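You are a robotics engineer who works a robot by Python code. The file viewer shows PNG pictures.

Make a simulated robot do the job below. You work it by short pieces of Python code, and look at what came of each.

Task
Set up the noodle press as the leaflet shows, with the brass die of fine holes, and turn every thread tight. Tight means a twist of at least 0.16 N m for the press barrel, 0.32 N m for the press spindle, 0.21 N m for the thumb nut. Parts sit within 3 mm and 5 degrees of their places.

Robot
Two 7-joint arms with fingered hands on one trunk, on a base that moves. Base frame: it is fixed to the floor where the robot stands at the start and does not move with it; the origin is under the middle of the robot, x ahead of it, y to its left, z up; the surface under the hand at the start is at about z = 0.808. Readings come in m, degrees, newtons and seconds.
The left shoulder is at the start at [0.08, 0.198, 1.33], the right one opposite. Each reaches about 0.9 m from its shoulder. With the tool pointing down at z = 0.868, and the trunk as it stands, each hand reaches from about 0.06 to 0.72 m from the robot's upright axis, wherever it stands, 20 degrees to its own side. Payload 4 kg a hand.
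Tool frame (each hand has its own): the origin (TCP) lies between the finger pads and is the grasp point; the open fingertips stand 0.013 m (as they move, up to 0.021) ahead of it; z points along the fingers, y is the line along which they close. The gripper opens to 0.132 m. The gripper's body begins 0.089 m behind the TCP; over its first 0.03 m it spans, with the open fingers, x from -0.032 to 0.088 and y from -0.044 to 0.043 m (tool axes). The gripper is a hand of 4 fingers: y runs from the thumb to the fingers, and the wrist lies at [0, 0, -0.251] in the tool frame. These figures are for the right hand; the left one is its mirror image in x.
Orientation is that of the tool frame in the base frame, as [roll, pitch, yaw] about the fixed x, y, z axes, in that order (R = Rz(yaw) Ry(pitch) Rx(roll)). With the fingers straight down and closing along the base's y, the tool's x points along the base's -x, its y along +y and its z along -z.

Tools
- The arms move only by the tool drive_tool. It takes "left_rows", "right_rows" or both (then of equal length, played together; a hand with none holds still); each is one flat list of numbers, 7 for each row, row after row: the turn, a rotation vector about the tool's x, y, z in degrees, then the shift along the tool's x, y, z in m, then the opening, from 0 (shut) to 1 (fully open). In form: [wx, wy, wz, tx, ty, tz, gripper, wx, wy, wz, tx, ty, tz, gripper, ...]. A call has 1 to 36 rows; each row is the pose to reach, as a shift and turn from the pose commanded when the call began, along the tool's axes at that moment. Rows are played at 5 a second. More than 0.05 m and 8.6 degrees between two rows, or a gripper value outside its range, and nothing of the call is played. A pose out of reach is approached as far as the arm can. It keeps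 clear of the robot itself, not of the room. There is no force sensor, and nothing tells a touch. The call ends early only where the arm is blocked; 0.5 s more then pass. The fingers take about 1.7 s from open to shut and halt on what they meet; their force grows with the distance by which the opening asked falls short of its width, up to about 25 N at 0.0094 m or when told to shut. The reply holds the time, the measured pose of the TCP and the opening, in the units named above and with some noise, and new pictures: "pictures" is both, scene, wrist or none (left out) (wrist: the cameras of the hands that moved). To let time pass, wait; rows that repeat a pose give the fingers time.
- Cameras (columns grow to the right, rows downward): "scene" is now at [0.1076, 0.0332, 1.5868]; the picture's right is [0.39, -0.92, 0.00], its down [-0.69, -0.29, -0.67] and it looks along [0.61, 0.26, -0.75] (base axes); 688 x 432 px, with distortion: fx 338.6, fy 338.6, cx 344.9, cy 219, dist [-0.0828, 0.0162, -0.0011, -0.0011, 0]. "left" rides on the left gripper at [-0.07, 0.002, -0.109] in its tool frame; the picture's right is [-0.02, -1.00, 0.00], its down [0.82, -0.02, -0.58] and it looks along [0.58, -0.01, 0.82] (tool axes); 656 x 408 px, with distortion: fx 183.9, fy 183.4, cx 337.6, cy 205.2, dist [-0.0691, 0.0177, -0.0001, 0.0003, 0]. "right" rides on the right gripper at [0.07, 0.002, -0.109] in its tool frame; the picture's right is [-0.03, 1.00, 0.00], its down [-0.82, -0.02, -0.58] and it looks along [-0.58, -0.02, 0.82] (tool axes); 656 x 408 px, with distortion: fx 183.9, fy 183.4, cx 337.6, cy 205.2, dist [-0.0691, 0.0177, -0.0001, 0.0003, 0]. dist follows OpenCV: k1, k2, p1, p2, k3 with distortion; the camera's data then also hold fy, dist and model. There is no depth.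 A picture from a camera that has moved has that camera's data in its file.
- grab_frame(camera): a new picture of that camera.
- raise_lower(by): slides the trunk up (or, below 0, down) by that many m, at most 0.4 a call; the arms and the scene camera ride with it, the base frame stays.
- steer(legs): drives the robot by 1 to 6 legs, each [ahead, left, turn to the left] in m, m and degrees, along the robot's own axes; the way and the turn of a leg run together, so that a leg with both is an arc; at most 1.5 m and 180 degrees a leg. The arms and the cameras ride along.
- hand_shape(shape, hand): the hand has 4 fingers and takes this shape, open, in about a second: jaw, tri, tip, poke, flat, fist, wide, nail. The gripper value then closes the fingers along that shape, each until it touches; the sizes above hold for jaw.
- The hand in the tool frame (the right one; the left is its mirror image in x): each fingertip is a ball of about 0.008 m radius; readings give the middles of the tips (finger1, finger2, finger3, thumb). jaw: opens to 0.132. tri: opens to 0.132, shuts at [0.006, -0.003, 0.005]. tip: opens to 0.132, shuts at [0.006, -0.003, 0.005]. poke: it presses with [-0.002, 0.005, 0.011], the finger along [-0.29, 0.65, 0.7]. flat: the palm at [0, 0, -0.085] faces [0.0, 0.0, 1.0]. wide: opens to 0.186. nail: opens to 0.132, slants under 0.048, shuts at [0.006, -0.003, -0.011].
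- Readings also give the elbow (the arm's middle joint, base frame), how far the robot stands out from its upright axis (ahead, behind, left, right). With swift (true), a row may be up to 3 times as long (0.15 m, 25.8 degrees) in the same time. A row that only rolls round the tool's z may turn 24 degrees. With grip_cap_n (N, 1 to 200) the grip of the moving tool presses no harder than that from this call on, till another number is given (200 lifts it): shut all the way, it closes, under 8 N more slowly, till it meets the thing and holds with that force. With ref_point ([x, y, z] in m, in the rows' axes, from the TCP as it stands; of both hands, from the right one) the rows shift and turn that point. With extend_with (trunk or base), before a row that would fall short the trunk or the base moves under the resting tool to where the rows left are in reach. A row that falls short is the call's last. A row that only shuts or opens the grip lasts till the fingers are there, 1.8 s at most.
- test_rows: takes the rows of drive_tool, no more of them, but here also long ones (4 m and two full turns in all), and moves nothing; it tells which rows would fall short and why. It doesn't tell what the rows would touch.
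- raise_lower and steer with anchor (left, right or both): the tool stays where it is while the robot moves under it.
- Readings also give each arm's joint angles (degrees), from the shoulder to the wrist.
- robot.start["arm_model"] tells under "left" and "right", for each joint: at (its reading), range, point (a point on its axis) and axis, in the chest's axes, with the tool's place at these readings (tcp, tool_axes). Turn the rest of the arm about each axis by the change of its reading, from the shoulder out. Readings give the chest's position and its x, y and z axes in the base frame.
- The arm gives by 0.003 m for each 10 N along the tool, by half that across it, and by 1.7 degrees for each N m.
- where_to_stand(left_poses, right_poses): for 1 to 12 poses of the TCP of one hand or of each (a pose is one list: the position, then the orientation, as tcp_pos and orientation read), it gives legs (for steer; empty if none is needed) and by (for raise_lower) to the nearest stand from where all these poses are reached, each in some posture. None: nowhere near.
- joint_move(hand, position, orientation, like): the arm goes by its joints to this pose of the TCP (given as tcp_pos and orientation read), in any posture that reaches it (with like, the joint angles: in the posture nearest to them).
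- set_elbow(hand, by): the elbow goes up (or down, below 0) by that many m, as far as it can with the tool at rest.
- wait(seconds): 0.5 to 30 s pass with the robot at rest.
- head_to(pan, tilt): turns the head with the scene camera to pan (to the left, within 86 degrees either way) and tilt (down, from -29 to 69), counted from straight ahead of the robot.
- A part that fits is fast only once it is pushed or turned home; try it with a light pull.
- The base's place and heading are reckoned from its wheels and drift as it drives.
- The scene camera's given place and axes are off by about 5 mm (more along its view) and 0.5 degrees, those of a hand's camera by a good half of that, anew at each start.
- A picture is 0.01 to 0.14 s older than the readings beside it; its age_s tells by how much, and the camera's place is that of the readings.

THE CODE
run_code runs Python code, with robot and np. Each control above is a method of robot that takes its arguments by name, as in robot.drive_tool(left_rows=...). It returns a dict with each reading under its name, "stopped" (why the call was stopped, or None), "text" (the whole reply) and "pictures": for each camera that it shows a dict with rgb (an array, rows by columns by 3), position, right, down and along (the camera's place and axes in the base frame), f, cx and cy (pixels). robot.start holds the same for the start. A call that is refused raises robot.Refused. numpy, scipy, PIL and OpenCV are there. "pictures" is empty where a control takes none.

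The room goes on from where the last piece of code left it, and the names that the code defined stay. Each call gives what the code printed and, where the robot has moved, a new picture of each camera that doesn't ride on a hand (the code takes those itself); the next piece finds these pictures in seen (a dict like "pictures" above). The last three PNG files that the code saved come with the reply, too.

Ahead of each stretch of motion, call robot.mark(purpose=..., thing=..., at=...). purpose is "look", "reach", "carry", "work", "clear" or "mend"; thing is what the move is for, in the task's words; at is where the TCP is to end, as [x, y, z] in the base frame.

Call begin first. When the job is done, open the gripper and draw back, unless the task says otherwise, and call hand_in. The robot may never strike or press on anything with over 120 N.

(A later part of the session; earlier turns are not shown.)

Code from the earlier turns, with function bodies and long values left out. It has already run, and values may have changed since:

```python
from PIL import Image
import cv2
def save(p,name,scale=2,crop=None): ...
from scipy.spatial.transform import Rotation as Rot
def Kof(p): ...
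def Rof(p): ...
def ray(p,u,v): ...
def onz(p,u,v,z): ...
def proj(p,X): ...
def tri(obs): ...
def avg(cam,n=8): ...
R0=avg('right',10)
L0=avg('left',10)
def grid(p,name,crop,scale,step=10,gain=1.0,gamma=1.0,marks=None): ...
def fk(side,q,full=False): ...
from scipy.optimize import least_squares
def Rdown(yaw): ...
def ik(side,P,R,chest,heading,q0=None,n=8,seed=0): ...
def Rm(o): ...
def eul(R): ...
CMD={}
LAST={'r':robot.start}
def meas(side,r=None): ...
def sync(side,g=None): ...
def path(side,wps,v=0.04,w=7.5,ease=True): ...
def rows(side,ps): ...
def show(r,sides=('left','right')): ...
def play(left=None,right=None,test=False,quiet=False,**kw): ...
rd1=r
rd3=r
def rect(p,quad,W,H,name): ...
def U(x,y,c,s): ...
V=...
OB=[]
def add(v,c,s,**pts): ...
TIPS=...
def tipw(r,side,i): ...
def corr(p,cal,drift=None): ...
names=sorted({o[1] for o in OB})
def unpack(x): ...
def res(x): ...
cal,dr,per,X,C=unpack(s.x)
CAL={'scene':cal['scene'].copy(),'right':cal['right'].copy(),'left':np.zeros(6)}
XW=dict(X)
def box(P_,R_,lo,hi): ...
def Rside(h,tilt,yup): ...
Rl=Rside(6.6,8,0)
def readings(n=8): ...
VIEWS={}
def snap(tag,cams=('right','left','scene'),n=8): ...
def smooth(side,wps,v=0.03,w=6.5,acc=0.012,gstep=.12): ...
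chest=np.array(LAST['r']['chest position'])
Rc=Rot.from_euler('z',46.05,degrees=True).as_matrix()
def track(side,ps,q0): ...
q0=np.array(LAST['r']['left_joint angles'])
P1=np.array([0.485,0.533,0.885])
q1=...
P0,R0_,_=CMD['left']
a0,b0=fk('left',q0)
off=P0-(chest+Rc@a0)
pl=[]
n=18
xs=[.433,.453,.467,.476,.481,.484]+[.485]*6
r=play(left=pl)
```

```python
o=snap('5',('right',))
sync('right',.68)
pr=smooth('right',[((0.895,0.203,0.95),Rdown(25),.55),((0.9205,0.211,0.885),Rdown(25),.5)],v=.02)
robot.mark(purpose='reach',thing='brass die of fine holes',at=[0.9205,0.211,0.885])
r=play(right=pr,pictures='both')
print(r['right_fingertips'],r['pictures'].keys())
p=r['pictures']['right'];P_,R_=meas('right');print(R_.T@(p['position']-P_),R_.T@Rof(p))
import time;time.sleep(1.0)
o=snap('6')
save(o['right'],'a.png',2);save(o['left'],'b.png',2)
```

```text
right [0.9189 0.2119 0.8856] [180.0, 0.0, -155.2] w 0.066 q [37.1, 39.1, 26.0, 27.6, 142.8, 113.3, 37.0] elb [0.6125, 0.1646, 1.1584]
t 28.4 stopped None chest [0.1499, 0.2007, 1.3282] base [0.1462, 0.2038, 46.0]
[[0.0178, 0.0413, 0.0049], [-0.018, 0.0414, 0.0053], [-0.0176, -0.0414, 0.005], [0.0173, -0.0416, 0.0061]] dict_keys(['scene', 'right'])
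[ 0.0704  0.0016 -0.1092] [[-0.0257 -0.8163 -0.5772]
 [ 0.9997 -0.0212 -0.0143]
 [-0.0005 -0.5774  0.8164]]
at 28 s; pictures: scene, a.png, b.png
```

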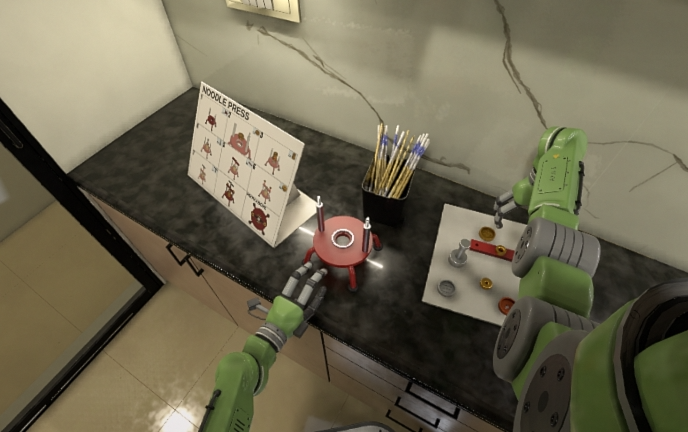

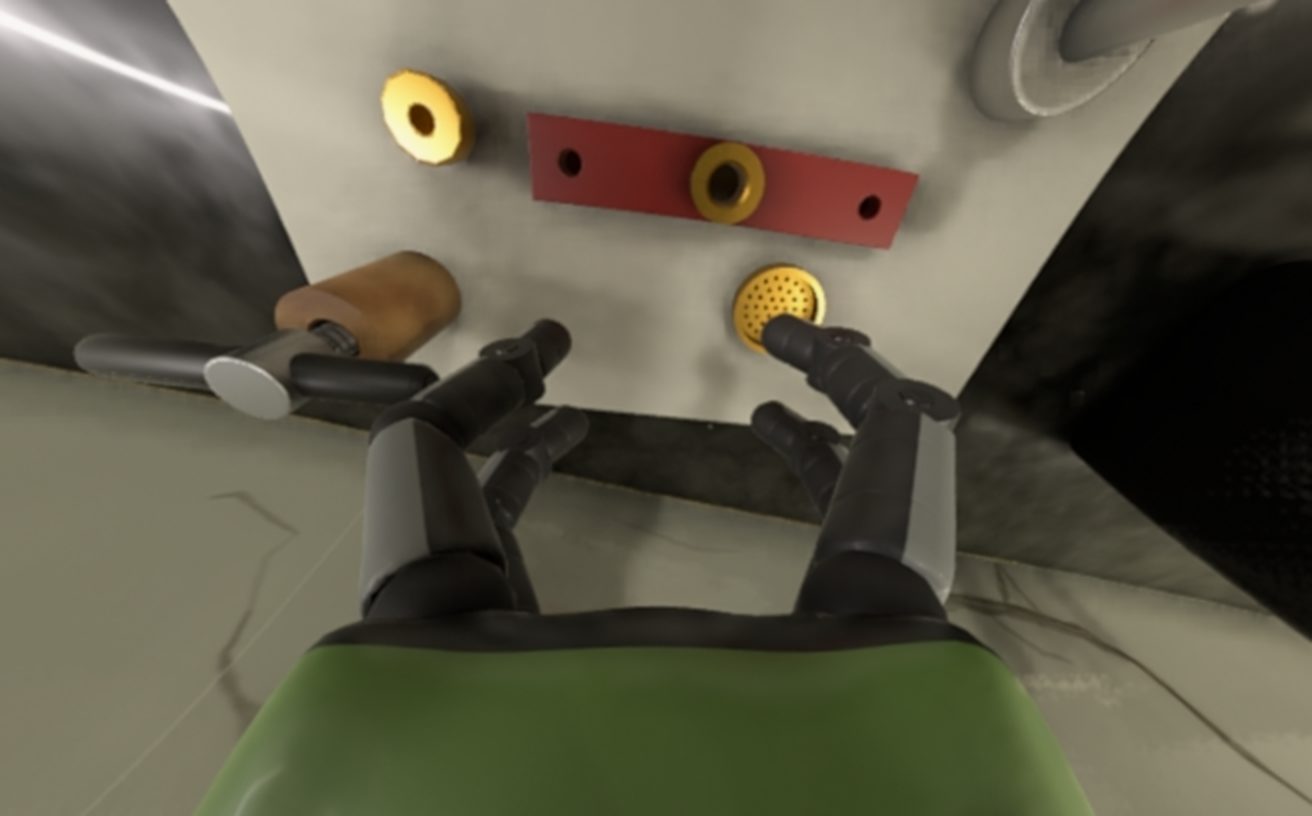

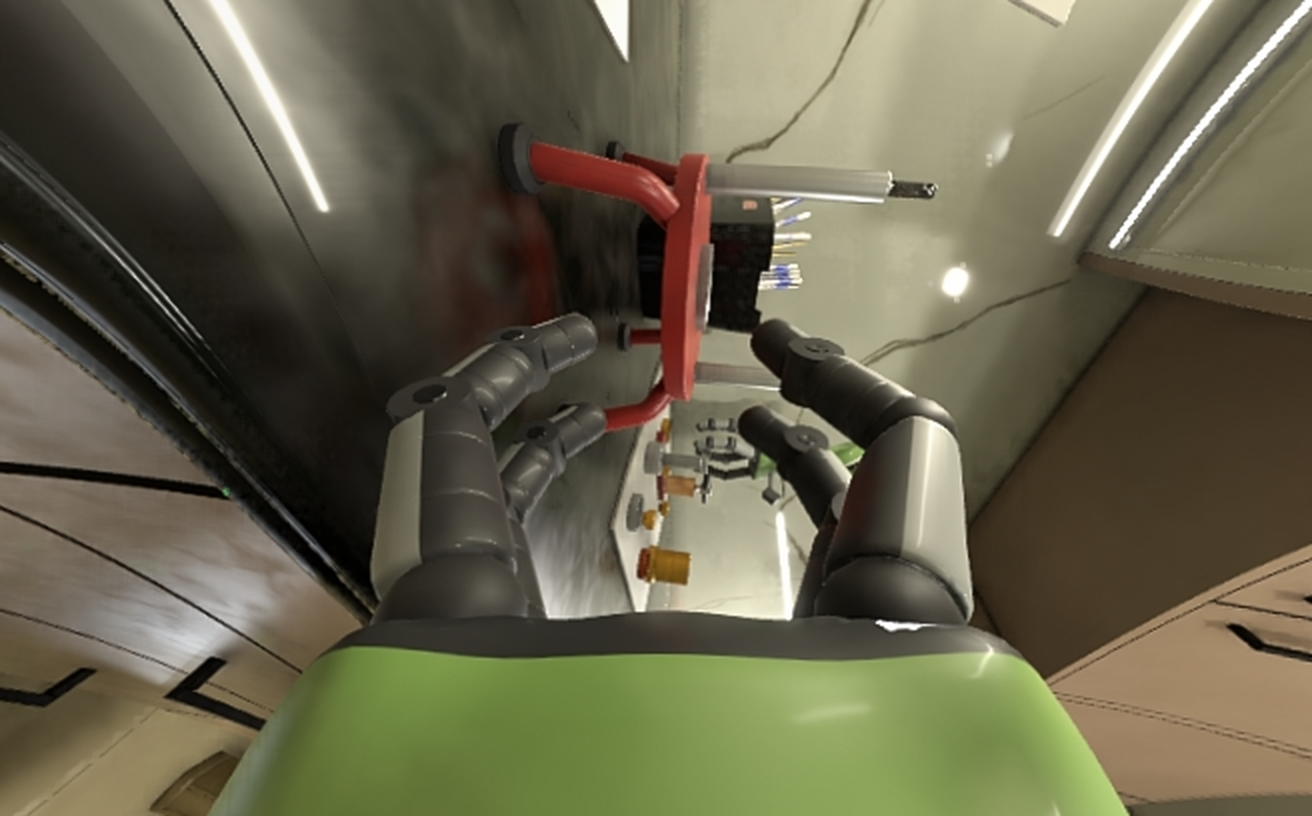

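```python
def cv(tag):
    p=VIEWS[tag];return corr(p,CAL[p['cam']])
ks=['brass','hL','hR','boss','nut2','spin','pist','nut1']
grid(VIEWS['R5'],'a.png',(200,20,520,260),4,20,marks=proj(cv('R5'),[XW[k] for k in ks]))
grid(VIEWS['R6'],'b.png',(20,0,620,230),2.3,20,marks=proj(cv('R6'),[XW[k] for k in ks]))
grid(VIEWS['S6'],'c.png',(415,175,560,340),7,marks=proj(cv('S6'),[XW[k] for k in ks]))
print(onz(cv('R6'),389.5,154,.824),onz(cv('S6'),486.5,232,.824))
```

```text
[0.8907 0.2575 0.824 ] [0.8924 0.2608 0.824 ]
at 28 s; pictures: a.png, b.png, c.png
```

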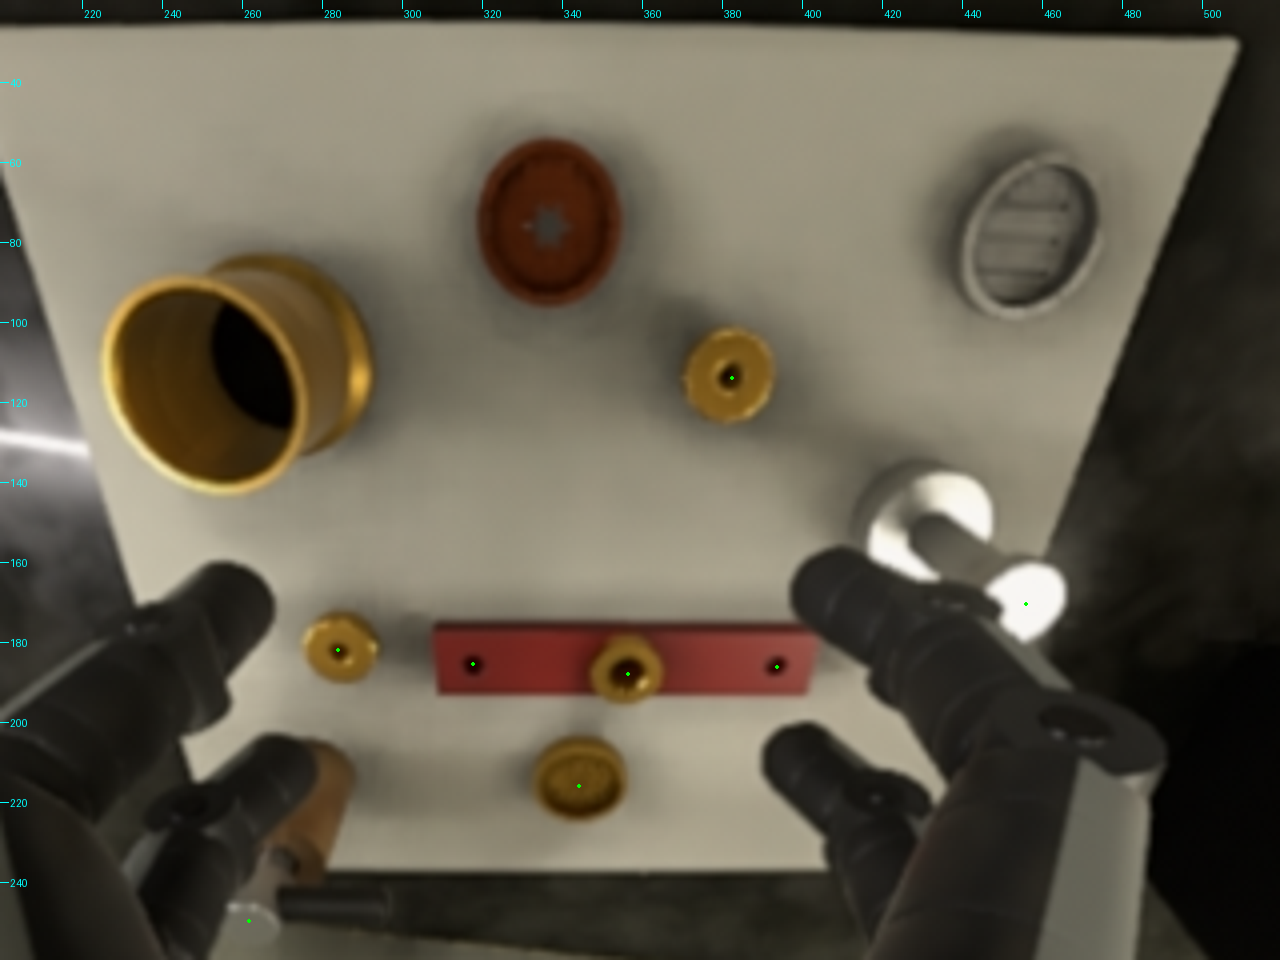

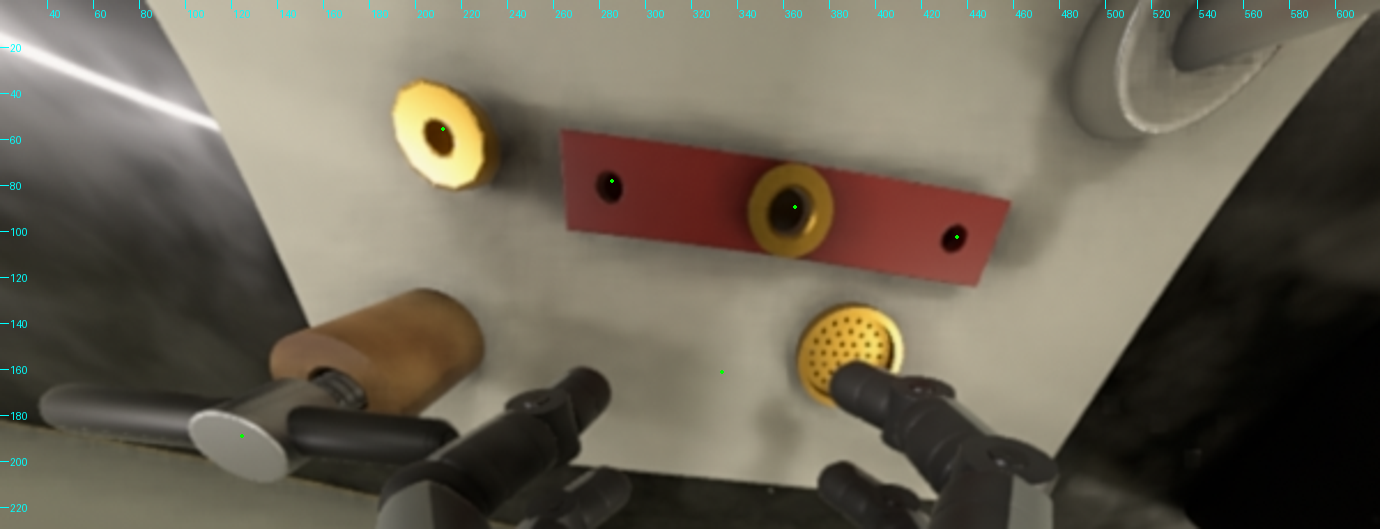

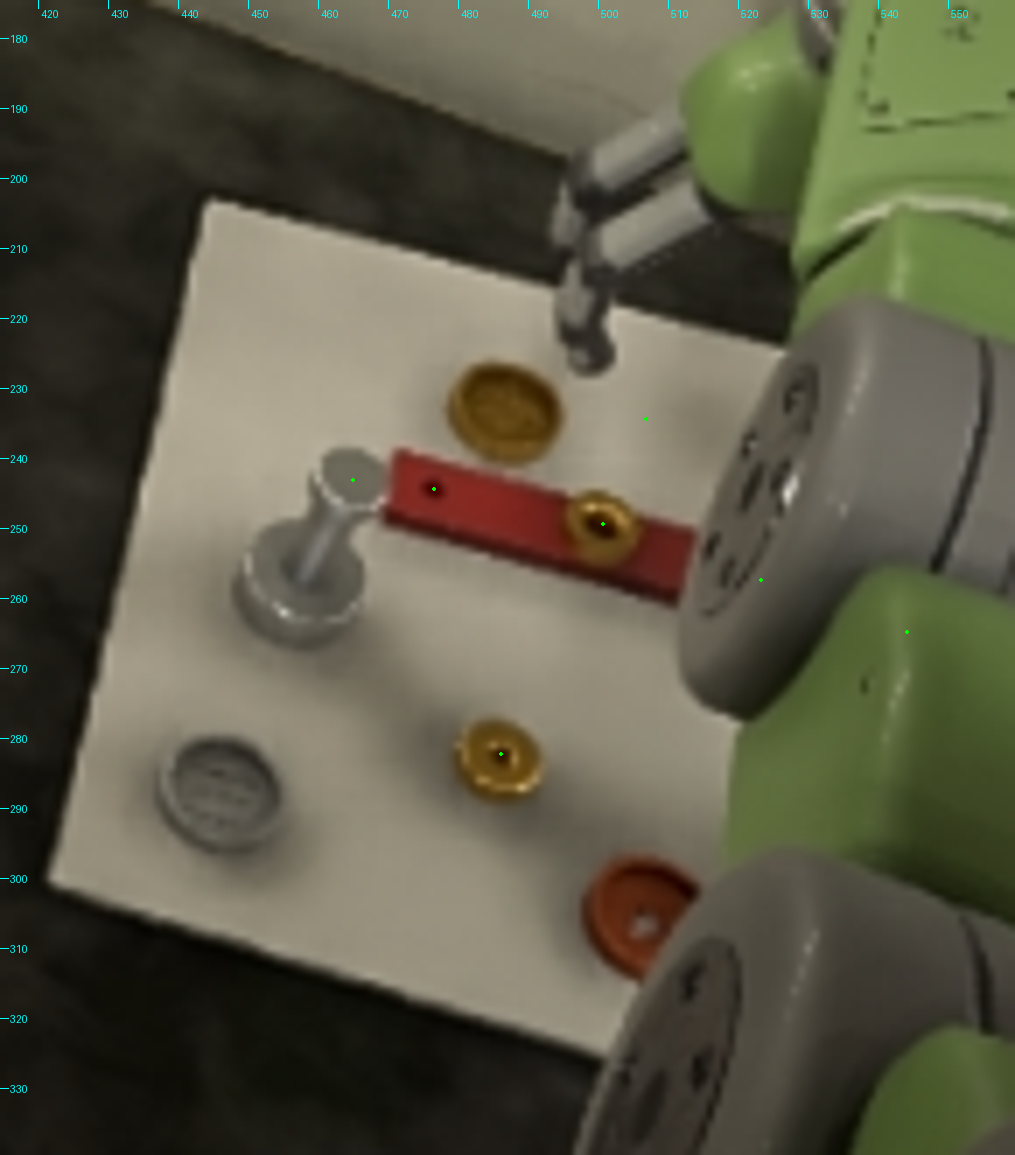

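```python
grid(VIEWS['L6'],'a.png',(240,50,480,230),6,10,gamma=.8)
grid(VIEWS['L6'],'b.png',(290,190,420,310),9,10,gamma=.8)
grid(VIEWS['R6'],'c.png',(250,45,470,230),6,10,gamma=.8)
```

```text
at 28 s; pictures: a.png, b.png, c.png
```

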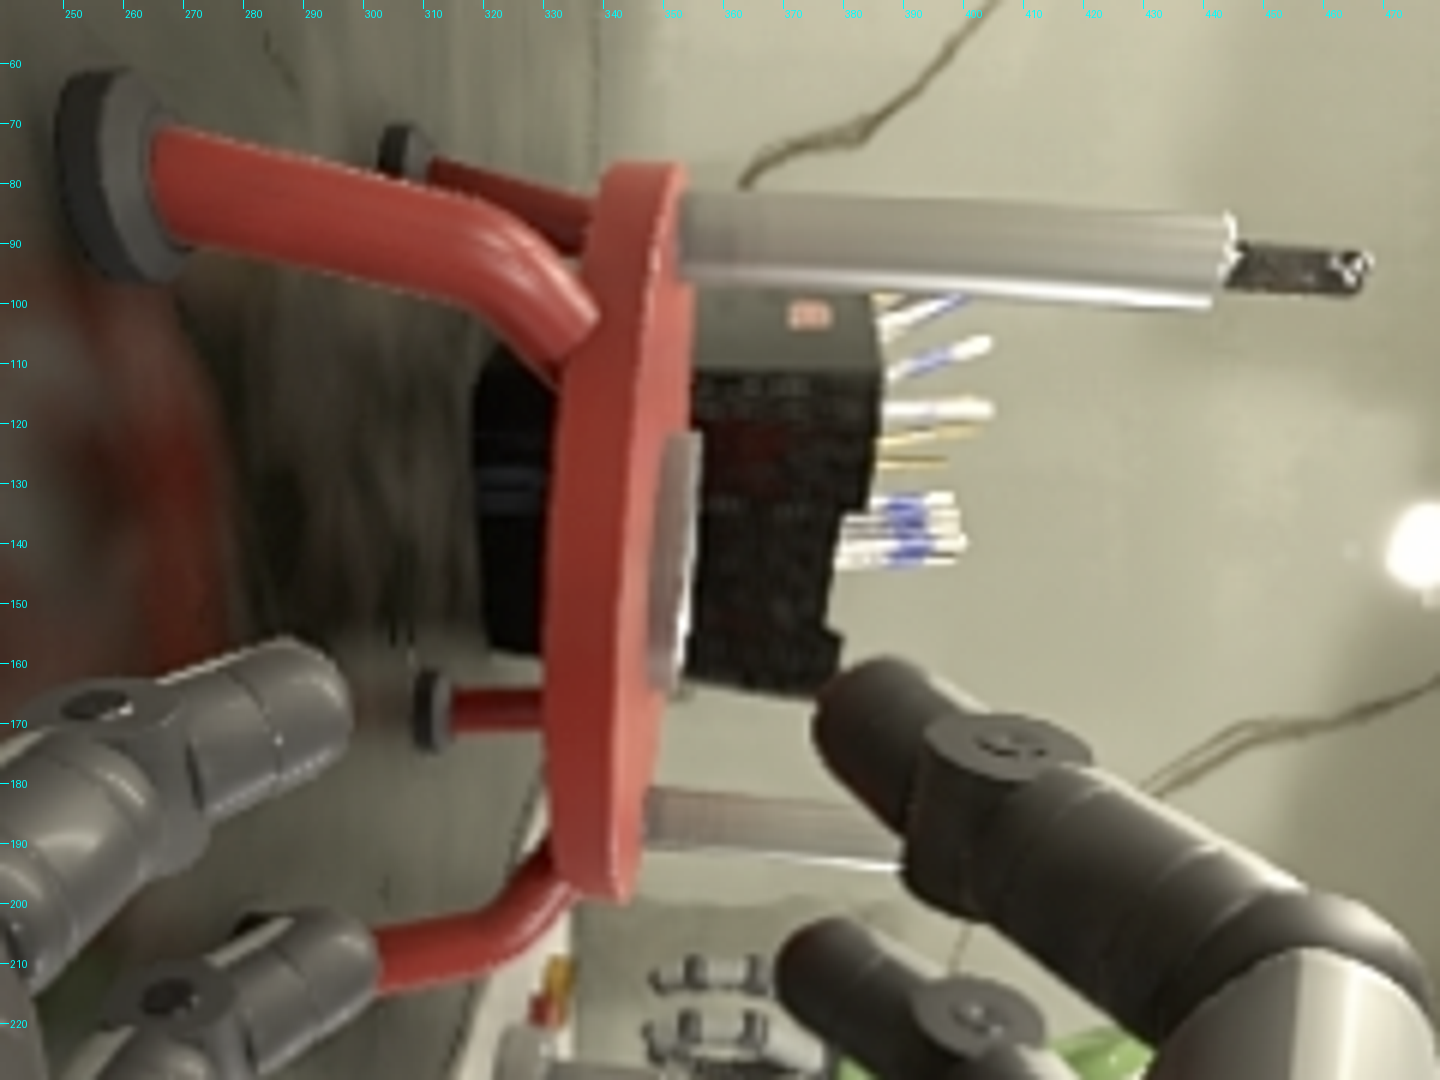

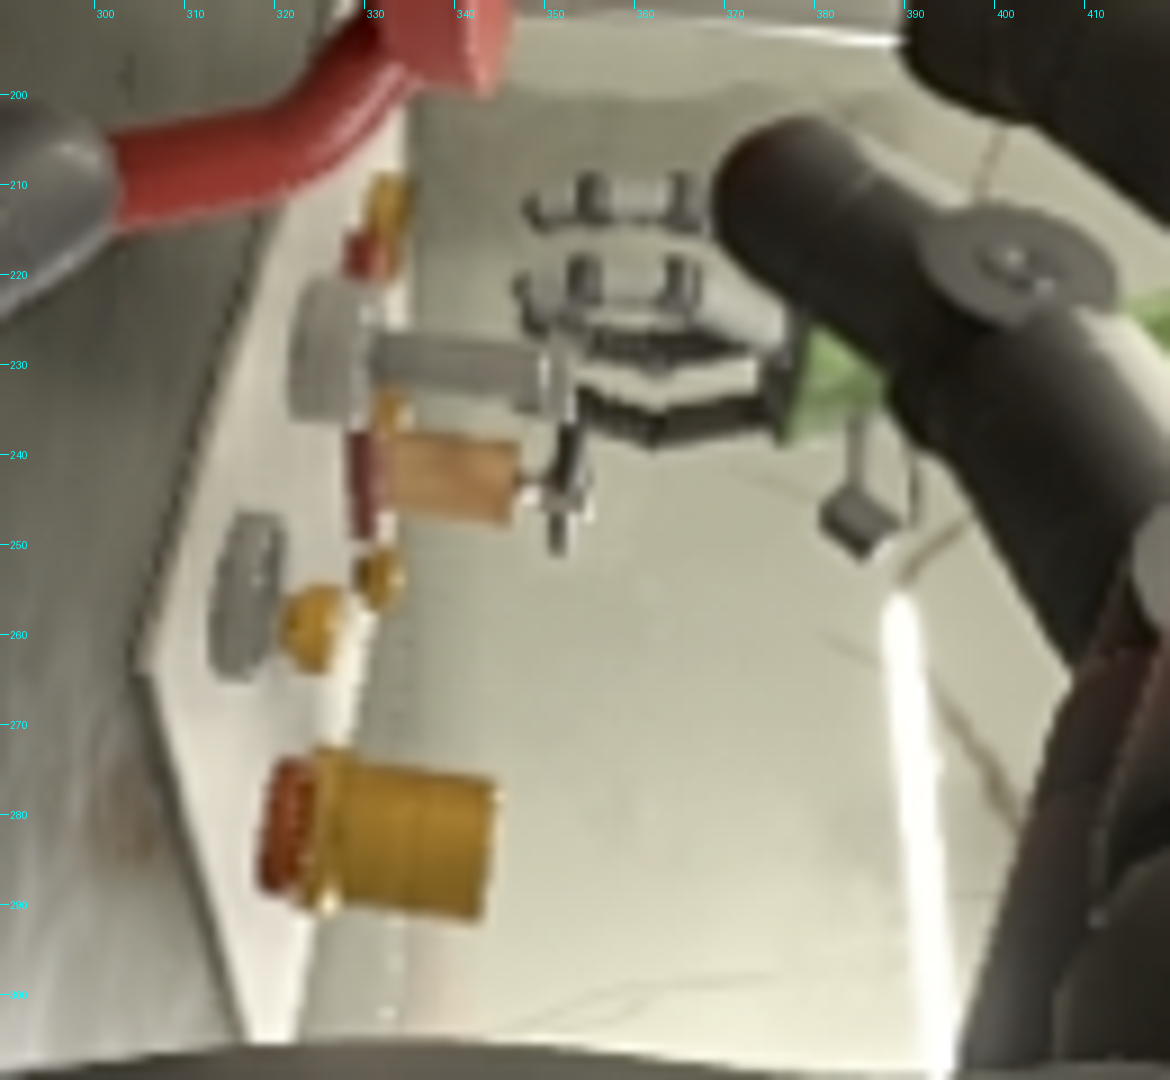

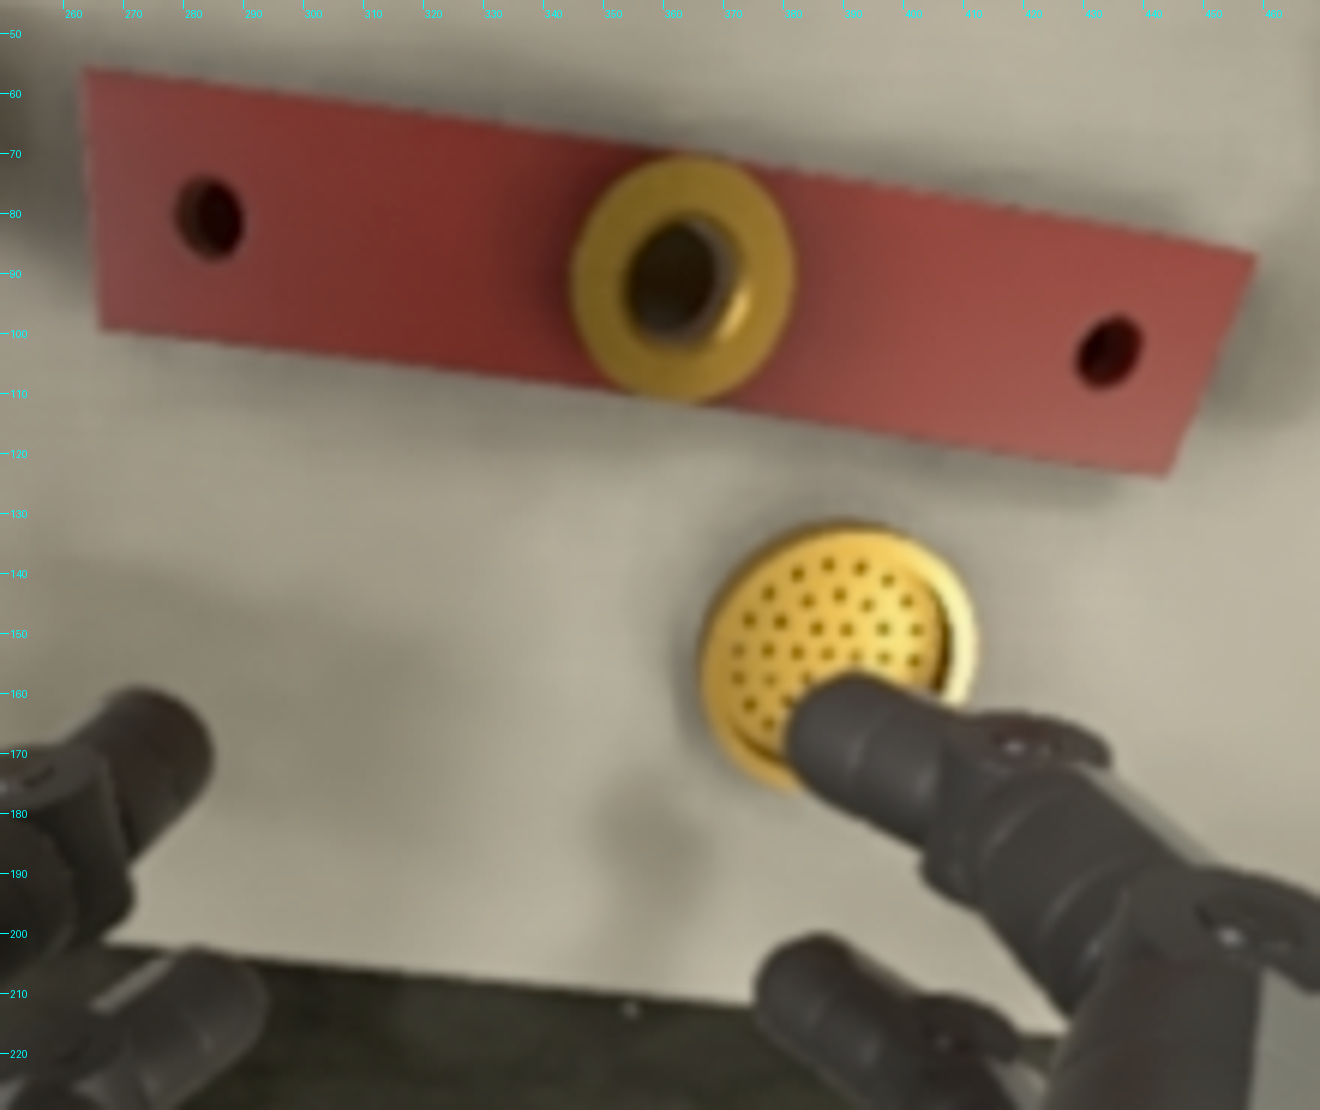

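```python
from scipy.ndimage import map_coordinates,gaussian_filter1d
from scipy.sparse import lil_matrix
for k,(p,c,g) in V.items():
    p['cam']=c;p['grp']=g;VIEWS[k]=p
VIEWS['S3']['rd']=VIEWS['R3']['rd']=rd3;VIEWS['S1']['rd']=VIEWS['R1']['rd']=rd1
# nominal camera-in-tool
p=r['pictures']['right'] if False else None
TC={'right':(np.array([0.0703,0.0018,-0.109]),Rot.from_matrix(np.array([[-0.0257,-0.8163,-0.5772],[0.9997,-0.0212,-0.0143],[-0.0005,-0.5774,0.8164]])).as_matrix())}
for side,ks in (('right',['R1','R3','R4','R5','R6']),('left',['L4','L6'])):
    A=[];B=[]
    for k in ks:
        p=VIEWS[k];P_,R_=meas(side,p['rd']);A.append(R_.T@(p['position']-P_));B.append(R_.T@Rof(p))
    p=R0 if side=='right' else L0;P_,R_=meas(side,robot.start);A.append(R_.T@(p['position']-P_));B.append(R_.T@Rof(p))
    print(side,np.mean(A,0),np.std(A,0),Rot.from_matrix(B).mean().as_matrix())
    TC[side]=(np.array([.07 if side=='right' else -.07,.002,-.109]),Rot.from_matrix(B).mean().as_matrix())
def toolof(p):
    t,Q=TC[p['cam']];R_=Rot.from_matrix(Rof(p)).as_matrix()@Q.T;return p['position']-R_@t,R_
def fproj(p,o,R_,X):
    c=(np.atleast_2d(X)-o)@R_;n=c[:,:2]/c[:,2:];k=p['dist'];x,y=n.T;r2=x*x+y*y;f=1+k[0]*r2+k[1]*r2*r2
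    return np.stack([(x*f+2*k[2]*x*y+k[3]*(r2+2*x*x))*p['f']+p['cx'],(y*f+k[2]*(r2+2*y*y)+2*k[3]*x*y)*p['fy']+p['cy']],1)
def rv2(v): return cv2.Rodrigues(np.array(v,float))[0]
class Par(dict):
    log=None
    def __getitem__(s,k):
        if s.log is not None: s.log.add(k)
        return dict.__getitem__(s,k)
M=Par();PRI={};FEAT={}
def par(k,v,sig=1.0,mean=None):
    v=np.atleast_1d(np.array(v,float));M[k]=v.copy();PRI[k]=(v.copy() if mean is None else np.ones_like(v)*mean,np.ones_like(v)*sig)
def campose(v):
    p=VIEWS[v]
    if 'pv'+v not in M: par('pv'+v,np.zeros(6),[.001]*3+[.0004]*3 if p['cam']!='scene' else [.001]*3+[.001]*3)
    c=M['cal'+p['cam']]+M['pv'+v];R_=p.setdefault('Rn',Rot.from_matrix(Rof(p)).as_matrix());o=p['position']+R_@c[3:];R_=R_@rv2(c[:3])
    g=p.get('grp',2)
    if g!=2:
        d=M['dr%d'%g];Rz=rv2([0,0,d[2]]);c0=np.array([.146,.204,0]);o=c0+Rz@(o-c0)+[d[0],d[1],0];R_=Rz@R_
    return o,R_
def toolpose(v):
    "true tool pose at the view (with the per-view correction)"
    p=VIEWS[v];campose(v);c=M['pv'+v];R_=p['Rn'];o=p['position']+R_@c[3:];R_=R_@rv2(c[:3]);t,Q=TC[p['cam']];R_=R_@Q.T;return o-R_@t,R_
def pj(v,X): return fproj(VIEWS[v],*campose(v),X)
def cv(v):
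    q=dict(VIEWS[v]);o,R_=campose(v);q['position']=o;q['right'],q['down'],q['along']=R_.T;return q
def fpoint(v,name,fn,uv,sig=.4):
    uv=np.array(uv,float);FEAT[(v,name)]=dict(v=v,res=lambda:(pj(v,fn())[0]-uv)/sig,pts=uv[None],model=lambda:pj(v,fn()),sig=sig)
def fedge(v,name,fn,rng=2.0,thr=6,sig=.5,sign=0,mask=None):
    "fn() -> (N,3) points along a curve"
    uv=pj(v,fn());t=np.gradient(uv,axis=0);t/=np.linalg.norm(t,axis=1)[:,None]+1e-12;nn=np.stack([t[:,1],-t[:,0]],1)
    s=np.arange(-rng-1,rng+1.01,.125);Q=uv[:,None]+nn[:,None]*s[None,:,None];im=VIEWS[v]['rgb'].astype(float)
    pr=np.stack([map_coordinates(im[...,c],[Q[...,1],Q[...,0]],order=3,mode='nearest') for c in range(3)],-1)
    g=gaussian_filter1d(pr,3,axis=1,order=1)*8;gm=np.linalg.norm(g,axis=2)/1.73
    if sign: gm=gm*(np.sign(g.sum(2))==sign)
    gm2=gm*np.exp(-.5*(s/rng/1.2)**2);gm2[:,np.abs(s)>rng]=0;i=gm2.argmax(1);ar=np.arange(len(i))
    for it in range(4): i=np.clip(i+(gm[ar,np.clip(i+1,0,len(s)-1)]>gm[ar,i]).astype(int)-(gm[ar,np.clip(i-1,0,len(s)-1)]>gm[ar,i]).astype(int),0,len(s)-1)
    ok=(gm[ar,i]>thr)&(np.abs(s[i])<rng)&(uv[:,0]>2)&(uv[:,1]>2)&(uv[:,0]<im.shape[1]-3)&(uv[:,1]<im.shape[0]-3)
    if mask is not None: ok&=mask(uv)
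    e=(uv+nn*s[i][:,None])[ok];n_=nn[ok];w=sig*max(1,np.sqrt(ok.sum()/10))
    if ok.sum()==0: FEAT.pop((v,name),None);return
    FEAT[(v,name)]=dict(v=v,res=lambda:((pj(v,fn()[ok])-e)*n_).sum(1)/w,pts=e,model=lambda:pj(v,fn()),sig=w,redo=lambda r=None:fedge(v,name,fn,r or rng,thr,sig,sign,mask))
def fcon(name,fn): FEAT[('c',name)]=dict(v=None,res=lambda:np.atleast_1d(fn()),sig=1)
def circ(c,r,a0=0,a1=360,n=40,R_=None):
    a=np.radians(np.linspace(a0,a1,n,endpoint=(a1-a0)%360!=0));d=np.stack([np.cos(a),np.sin(a),0*a],1)*r
    return np.array(c)+(d if R_ is None else d@R_.T)
def azi(v,c): o=campose(v)[0];return np.degrees(np.arctan2(o[1]-c[1],o[0]-c[0]))
def side(v,c,r,z0,z1,sg,n=12):
    o=campose(v)[0];d=o[:2]-np.array(c[:2]);a=np.arctan2(d[1],d[0])+sg*np.arccos(r/np.linalg.norm(d))
    return np.stack([np.full(n,c[0]+r*np.cos(a)),np.full(n,c[1]+r*np.sin(a)),np.linspace(z0,z1,n)],1)
def line(a,b,n=12): return np.array(a)+np.linspace(0,1,n)[:,None]*(np.array(b)-np.array(a))
def solve(free=None,iters=8,verbose=True):
    dep={}
    for k,f in FEAT.items():
        if 'dep' not in f: M.log=set();f['res']();f['dep']=M.log;M.log=None
    keys=[k for k in M if (free is None or k in free)];idx={};n=0
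    for k in keys: idx[k]=slice(n,n+len(M[k]));n+=len(M[k])
    F=[f for f in FEAT.values() if f['dep']&set(keys)]
    for it in range(iters):
        H=np.zeros((n,n));b=np.zeros(n)
        for k in keys:
            m,s=PRI[k];ii=np.arange(n)[idx[k]];H[ii,ii]+=1/s**2;b[ii]+=(M[k]-m)/s**2
        for f in F:
            r0=f['res']();J=[];ii=[]
            for k in f['dep']:
                if k not in idx: continue
                for j in range(len(M[k])):
                    M[k][j]+=1e-6;J.append((f['res']()-r0)/1e-6);M[k][j]-=1e-6;ii.append(idx[k].start+j)
            J=np.array(J).T;w=1/(1+(r0*f['sig']/.8)**2) if f['v'] else np.ones(len(r0))
            H[np.ix_(ii,ii)]+=J.T@(J*w[:,None]);b[ii]+=J.T@(r0*w)
        d=-np.linalg.solve(H,b)
        for k in keys: M[k]+=d[idx[k]]
        if np.abs(d).max()<2e-5: break
    sd=np.sqrt(np.diag(np.linalg.inv(H)));global SD;SD={k:sd[idx[k]] for k in keys}
    if verbose: print('bad:',[(k,round(float(np.sqrt(np.mean(f['res']()**2))*f['sig']),2)) for k,f in FEAT.items() if f['v'] and f['dep']&set(keys) and np.sqrt(np.mean(f['res']()**2))*f['sig']>.75])
def redo(r=None,views=None):
    for k,f in list(FEAT.items()):
        if 'redo' in f and (views is None or k[0] in views): f['redo'](r)
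def rep(*ks):
    for k in ks: print(k,M[k],'+-',(SD[k]*1000).round(2) if k in SD else '')
def over(v,name,crop,scale,extra=None,gamma=.8,step=10):
    from PIL import ImageDraw
    grid(VIEWS[v],name,crop,scale,step,gamma=gamma);im=Image.open(name);d=ImageDraw.Draw(im)
    def dots(P,col,s=1):
        for u,w in P:
            x=(u+.5-crop[0])*scale;y=(w+.5-crop[1])*scale;d.ellipse([x-s,y-s,x+s,y+s],fill=col)
    for k,f in FEAT.items():
        if f['v']==v: dots(f['model'](),(0,255,0));dots(f['pts'],(255,0,255))
    if extra is not None: dots(pj(v,extra),(0,200,255))
    im.save(name)
par('calscene',CAL['scene'],[.008]*3+[.004,.004,.007],0);par('calright',CAL['right'],[.008]*3+[.003]*3,0);par('calleft',np.zeros(6),[.008]*3+[.003]*3,0)
par('dr0',dr[0],[.008,.008,.015],0);par('dr1',dr[1],[.004,.004,.008],0)
for k in names: par(k,XW[k])
par('die',[0.891,0.258,0.824])
def addp(v,c,s,sig=.4,**pts):
    for k,(x,y) in pts.items(): fpoint(v,k,(lambda k=k:M[k]),U(x,y,c,s),sig)
for v,k,u,w in OB: fpoint(v,k,(lambda k=k:M[k]),(u,w),.4 if k not in('bar','fNL','fNR','fFR','red','steel','brass','tipL','tipR') else .9)
addp('R5',(200,20),4,A=(1241,38),star=(549,226),nut1=(731,377),nut2=(339,651),hR=(472,664),hL=(777,666),boss=(628,673))
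addp('R6',(20,0),2.3,.6,nut2=(439,137),spin=(238,446))
addp('R6',(250,45),6,hR=(209,219),hL=(1109,352),boss=(683,281))
addp('L6',(240,50),6,.6,tipL=(1366,273),shL=(1222,260))
addp('L6',(290,190),9,.6,A=(147,668),bar=(489,851),pist=(568,379))
addp('S6',(415,175),7,D=(207,197),A=(46,882),hL=(433,489),nut1=(501,756),die=(506,406))
def tipt(v,sd,sx,sy,uv,w):
    def fn():
        P_,R_=toolpose(v);return P_+R_@np.array([sx*.018,sy*(w/2+.008),.005])
    fpoint(v,'tip%d%d'%(sx,sy),fn,uv,1.0)
for a in [(1,1,(391.8,168)),(1,-1,(273.5,170.7)),(-1,1,(385.2,209.7)),(-1,-1,(284,212))]: tipt('R6','right',*a,.0668)
for a in [(-1,1,(287.5,166.7)),(-1,-1,(386.2,170)),(1,1,(293.7,210.2)),(1,-1,(378,211.7))]: tipt('L6','left',*a,.0515)
for j,(v,rd,sd,i,uv) in enumerate(TIPS): fpoint(v,'ft%d'%j,(lambda X=tipw(rd,sd,i):X),uv,1.0)
fcon('tray',lambda:np.r_[[(M[k][2]-M['A'][2])/.0003 for k in 'BCD'],(M['A'][2]-.811)/.004,(M['hL'][2]-M['hR'][2])/.0002,(M['nut1'][2]-M['nut2'][2])/.0002,(M['die'][2]-M['brass'][2])/.0002,(M['die'][2]-M['red'][2])/.0002,(M['die'][2]-M['steel'][2])/.0002,((M['hL']+M['hR'])/2-M['boss'])[:2]/.0002])
fcon('stand',lambda:np.r_[(M['tipL'][2]-M['tipR'][2])/.0002,(M['shL'][2]-M['shR'][2])/.0002,(M['tipL']-M['shL'])[:2]/.0002,(M['tipR']-M['shR'])[:2]/.0002,((M['shL']+M['shR'])/2-M['col'])[:2]/.0002,(np.linalg.norm(M['shL']-M['shR'])-np.linalg.norm(M['hL']-M['hR']))/.0002])
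solve()
rep('calscene','calright','calleft',*names,'die')
```

```text
right [ 0.0709  0.0017 -0.109 ] [0.0008 0.0007 0.0007] [[-0.0256 -0.8158 -0.5778]
 [ 0.9997 -0.0202 -0.0158]
 [ 0.0012 -0.578   0.816 ]]
left [-0.0695  0.0028 -0.1095] [0.0014 0.0005 0.0005] [[-0.0243  0.8167  0.5765]
 [-0.9997 -0.0195 -0.0145]
 [-0.0006 -0.5767  0.817 ]]
bad: [(('R3', 'steel'), 0.87), (('R6', 'tip-1-1'), 0.75), (('S1', 'ft2'), 1.81)]
calscene [-0.0055  0.0023  0.0024  0.0015  0.0031 -0.0012] +- [2.35 2.58 2.55 2.29 2.27 2.05]
calright [-0.0056  0.0097  0.0011  0.0018  0.0009 -0.0039] +- [1.94 2.31 2.41 0.54 0.47 1.  ]
calleft [-0.0064  0.0016 -0.0021  0.0008  0.0009 -0.0014] +- [3.74 4.68 5.57 0.83 0.73 1.09]
A [0.6124 0.3129 0.8137] +- [0.74 0.75 1.14]
B [ 0.7168 -0.0423  0.8137] +- [1.11 0.99 1.17]
C [1.0367 0.05   0.8137] +- [2.31 1.09 1.18]
D [0.9296 0.4061 0.8137] +- [1.57 1.02 1.18]
bar [0.7754 0.0586 0.8875] +- [1.94 1.02 2.26]
boss [0.8516 0.2079 0.8353] +- [0.72 0.57 1.19]
brass [0.9186 0.2102 0.8246] +- [2.45 1.22 2.05]
col [0.6097 0.547  0.8871] +- [1.29 0.9  1.89]
fFR [0.6848 0.4851 0.8128] +- [1.43 2.03 2.17]
fNL [0.5251 0.6008 0.8274] +- [12.84 13.53 28.36]
fNR [0.5468 0.4694 0.8148] +- [1.58 2.25 2.23]
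hL [0.8342 0.2674 0.828 ] +- [0.72 0.6  1.1 ]
hR [0.8693 0.1484 0.828 ] +- [0.79 0.6  1.1 ]
nut1 [0.7395 0.2033 0.832 ] +- [0.73 0.62 1.15]
nut2 [0.8761 0.0954 0.832 ] +- [0.88 0.7  1.15]
pist [0.7638 0.2923 0.8997] +- [1.18 0.75 1.33]
red [0.7166 0.1348 0.8246] +- [1.42 0.93 2.04]
shL [0.6029 0.6086 0.9807] +- [1.45 0.92 1.23]
shR [0.6165 0.4853 0.9807] +- [1.33 0.9  1.24]
spin [0.9524 0.0895 0.9094] +- [1.12 0.85 1.17]
star [0.7166 0.1349 0.8179] +- [0.77 0.63 1.31]
steel [0.6747 0.2795 0.8247] +- [1.39 1.25 2.05]
tipL [0.6029 0.6086 1.0061] +- [1.45 0.93 1.35]
tipR [0.6165 0.4853 1.0062] +- [1.34 0.91 1.36]
die [0.8913 0.2589 0.8246] +- [2.43 1.34 2.04]
at 28 s; pictures: none, as the robot has not moved
```

```python
par('rdie',.021);par('rbar',.0265);par('plate',[.879,.867,.075]);par('rcol',[.0275,.0215]);par('rpost',[.007,.0035])
def C3(k,z): return np.r_[M[k][:2],z]
def azc(v,c,r,a0,a1,n=24):
    a=azi(v,c);return circ(c,r,a+a0,a+a1,n)
ex=np.r_[circ(C3('col',.879),.075),circ(C3('col',.867),.075),circ(M['col'],.0275),circ(M['col'],.0215),circ(M['shL'],.007,n=10),circ(M['shR'],.007,n=10),circ(M['tipL'],.0035,n=8),circ(M['tipR'],.0035,n=8)]
over('L6','a.png',(300,60,480,220),7,ex);over('S6','b.png',(300,185,390,290),10,ex)
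over('R6','c.png',(340,110,440,200),10,np.r_[circ(M['die'],.021),circ(C3('die',M['A'][2]),.021)])
```

```text
at 28 s; pictures: a.png, b.png, c.png
```

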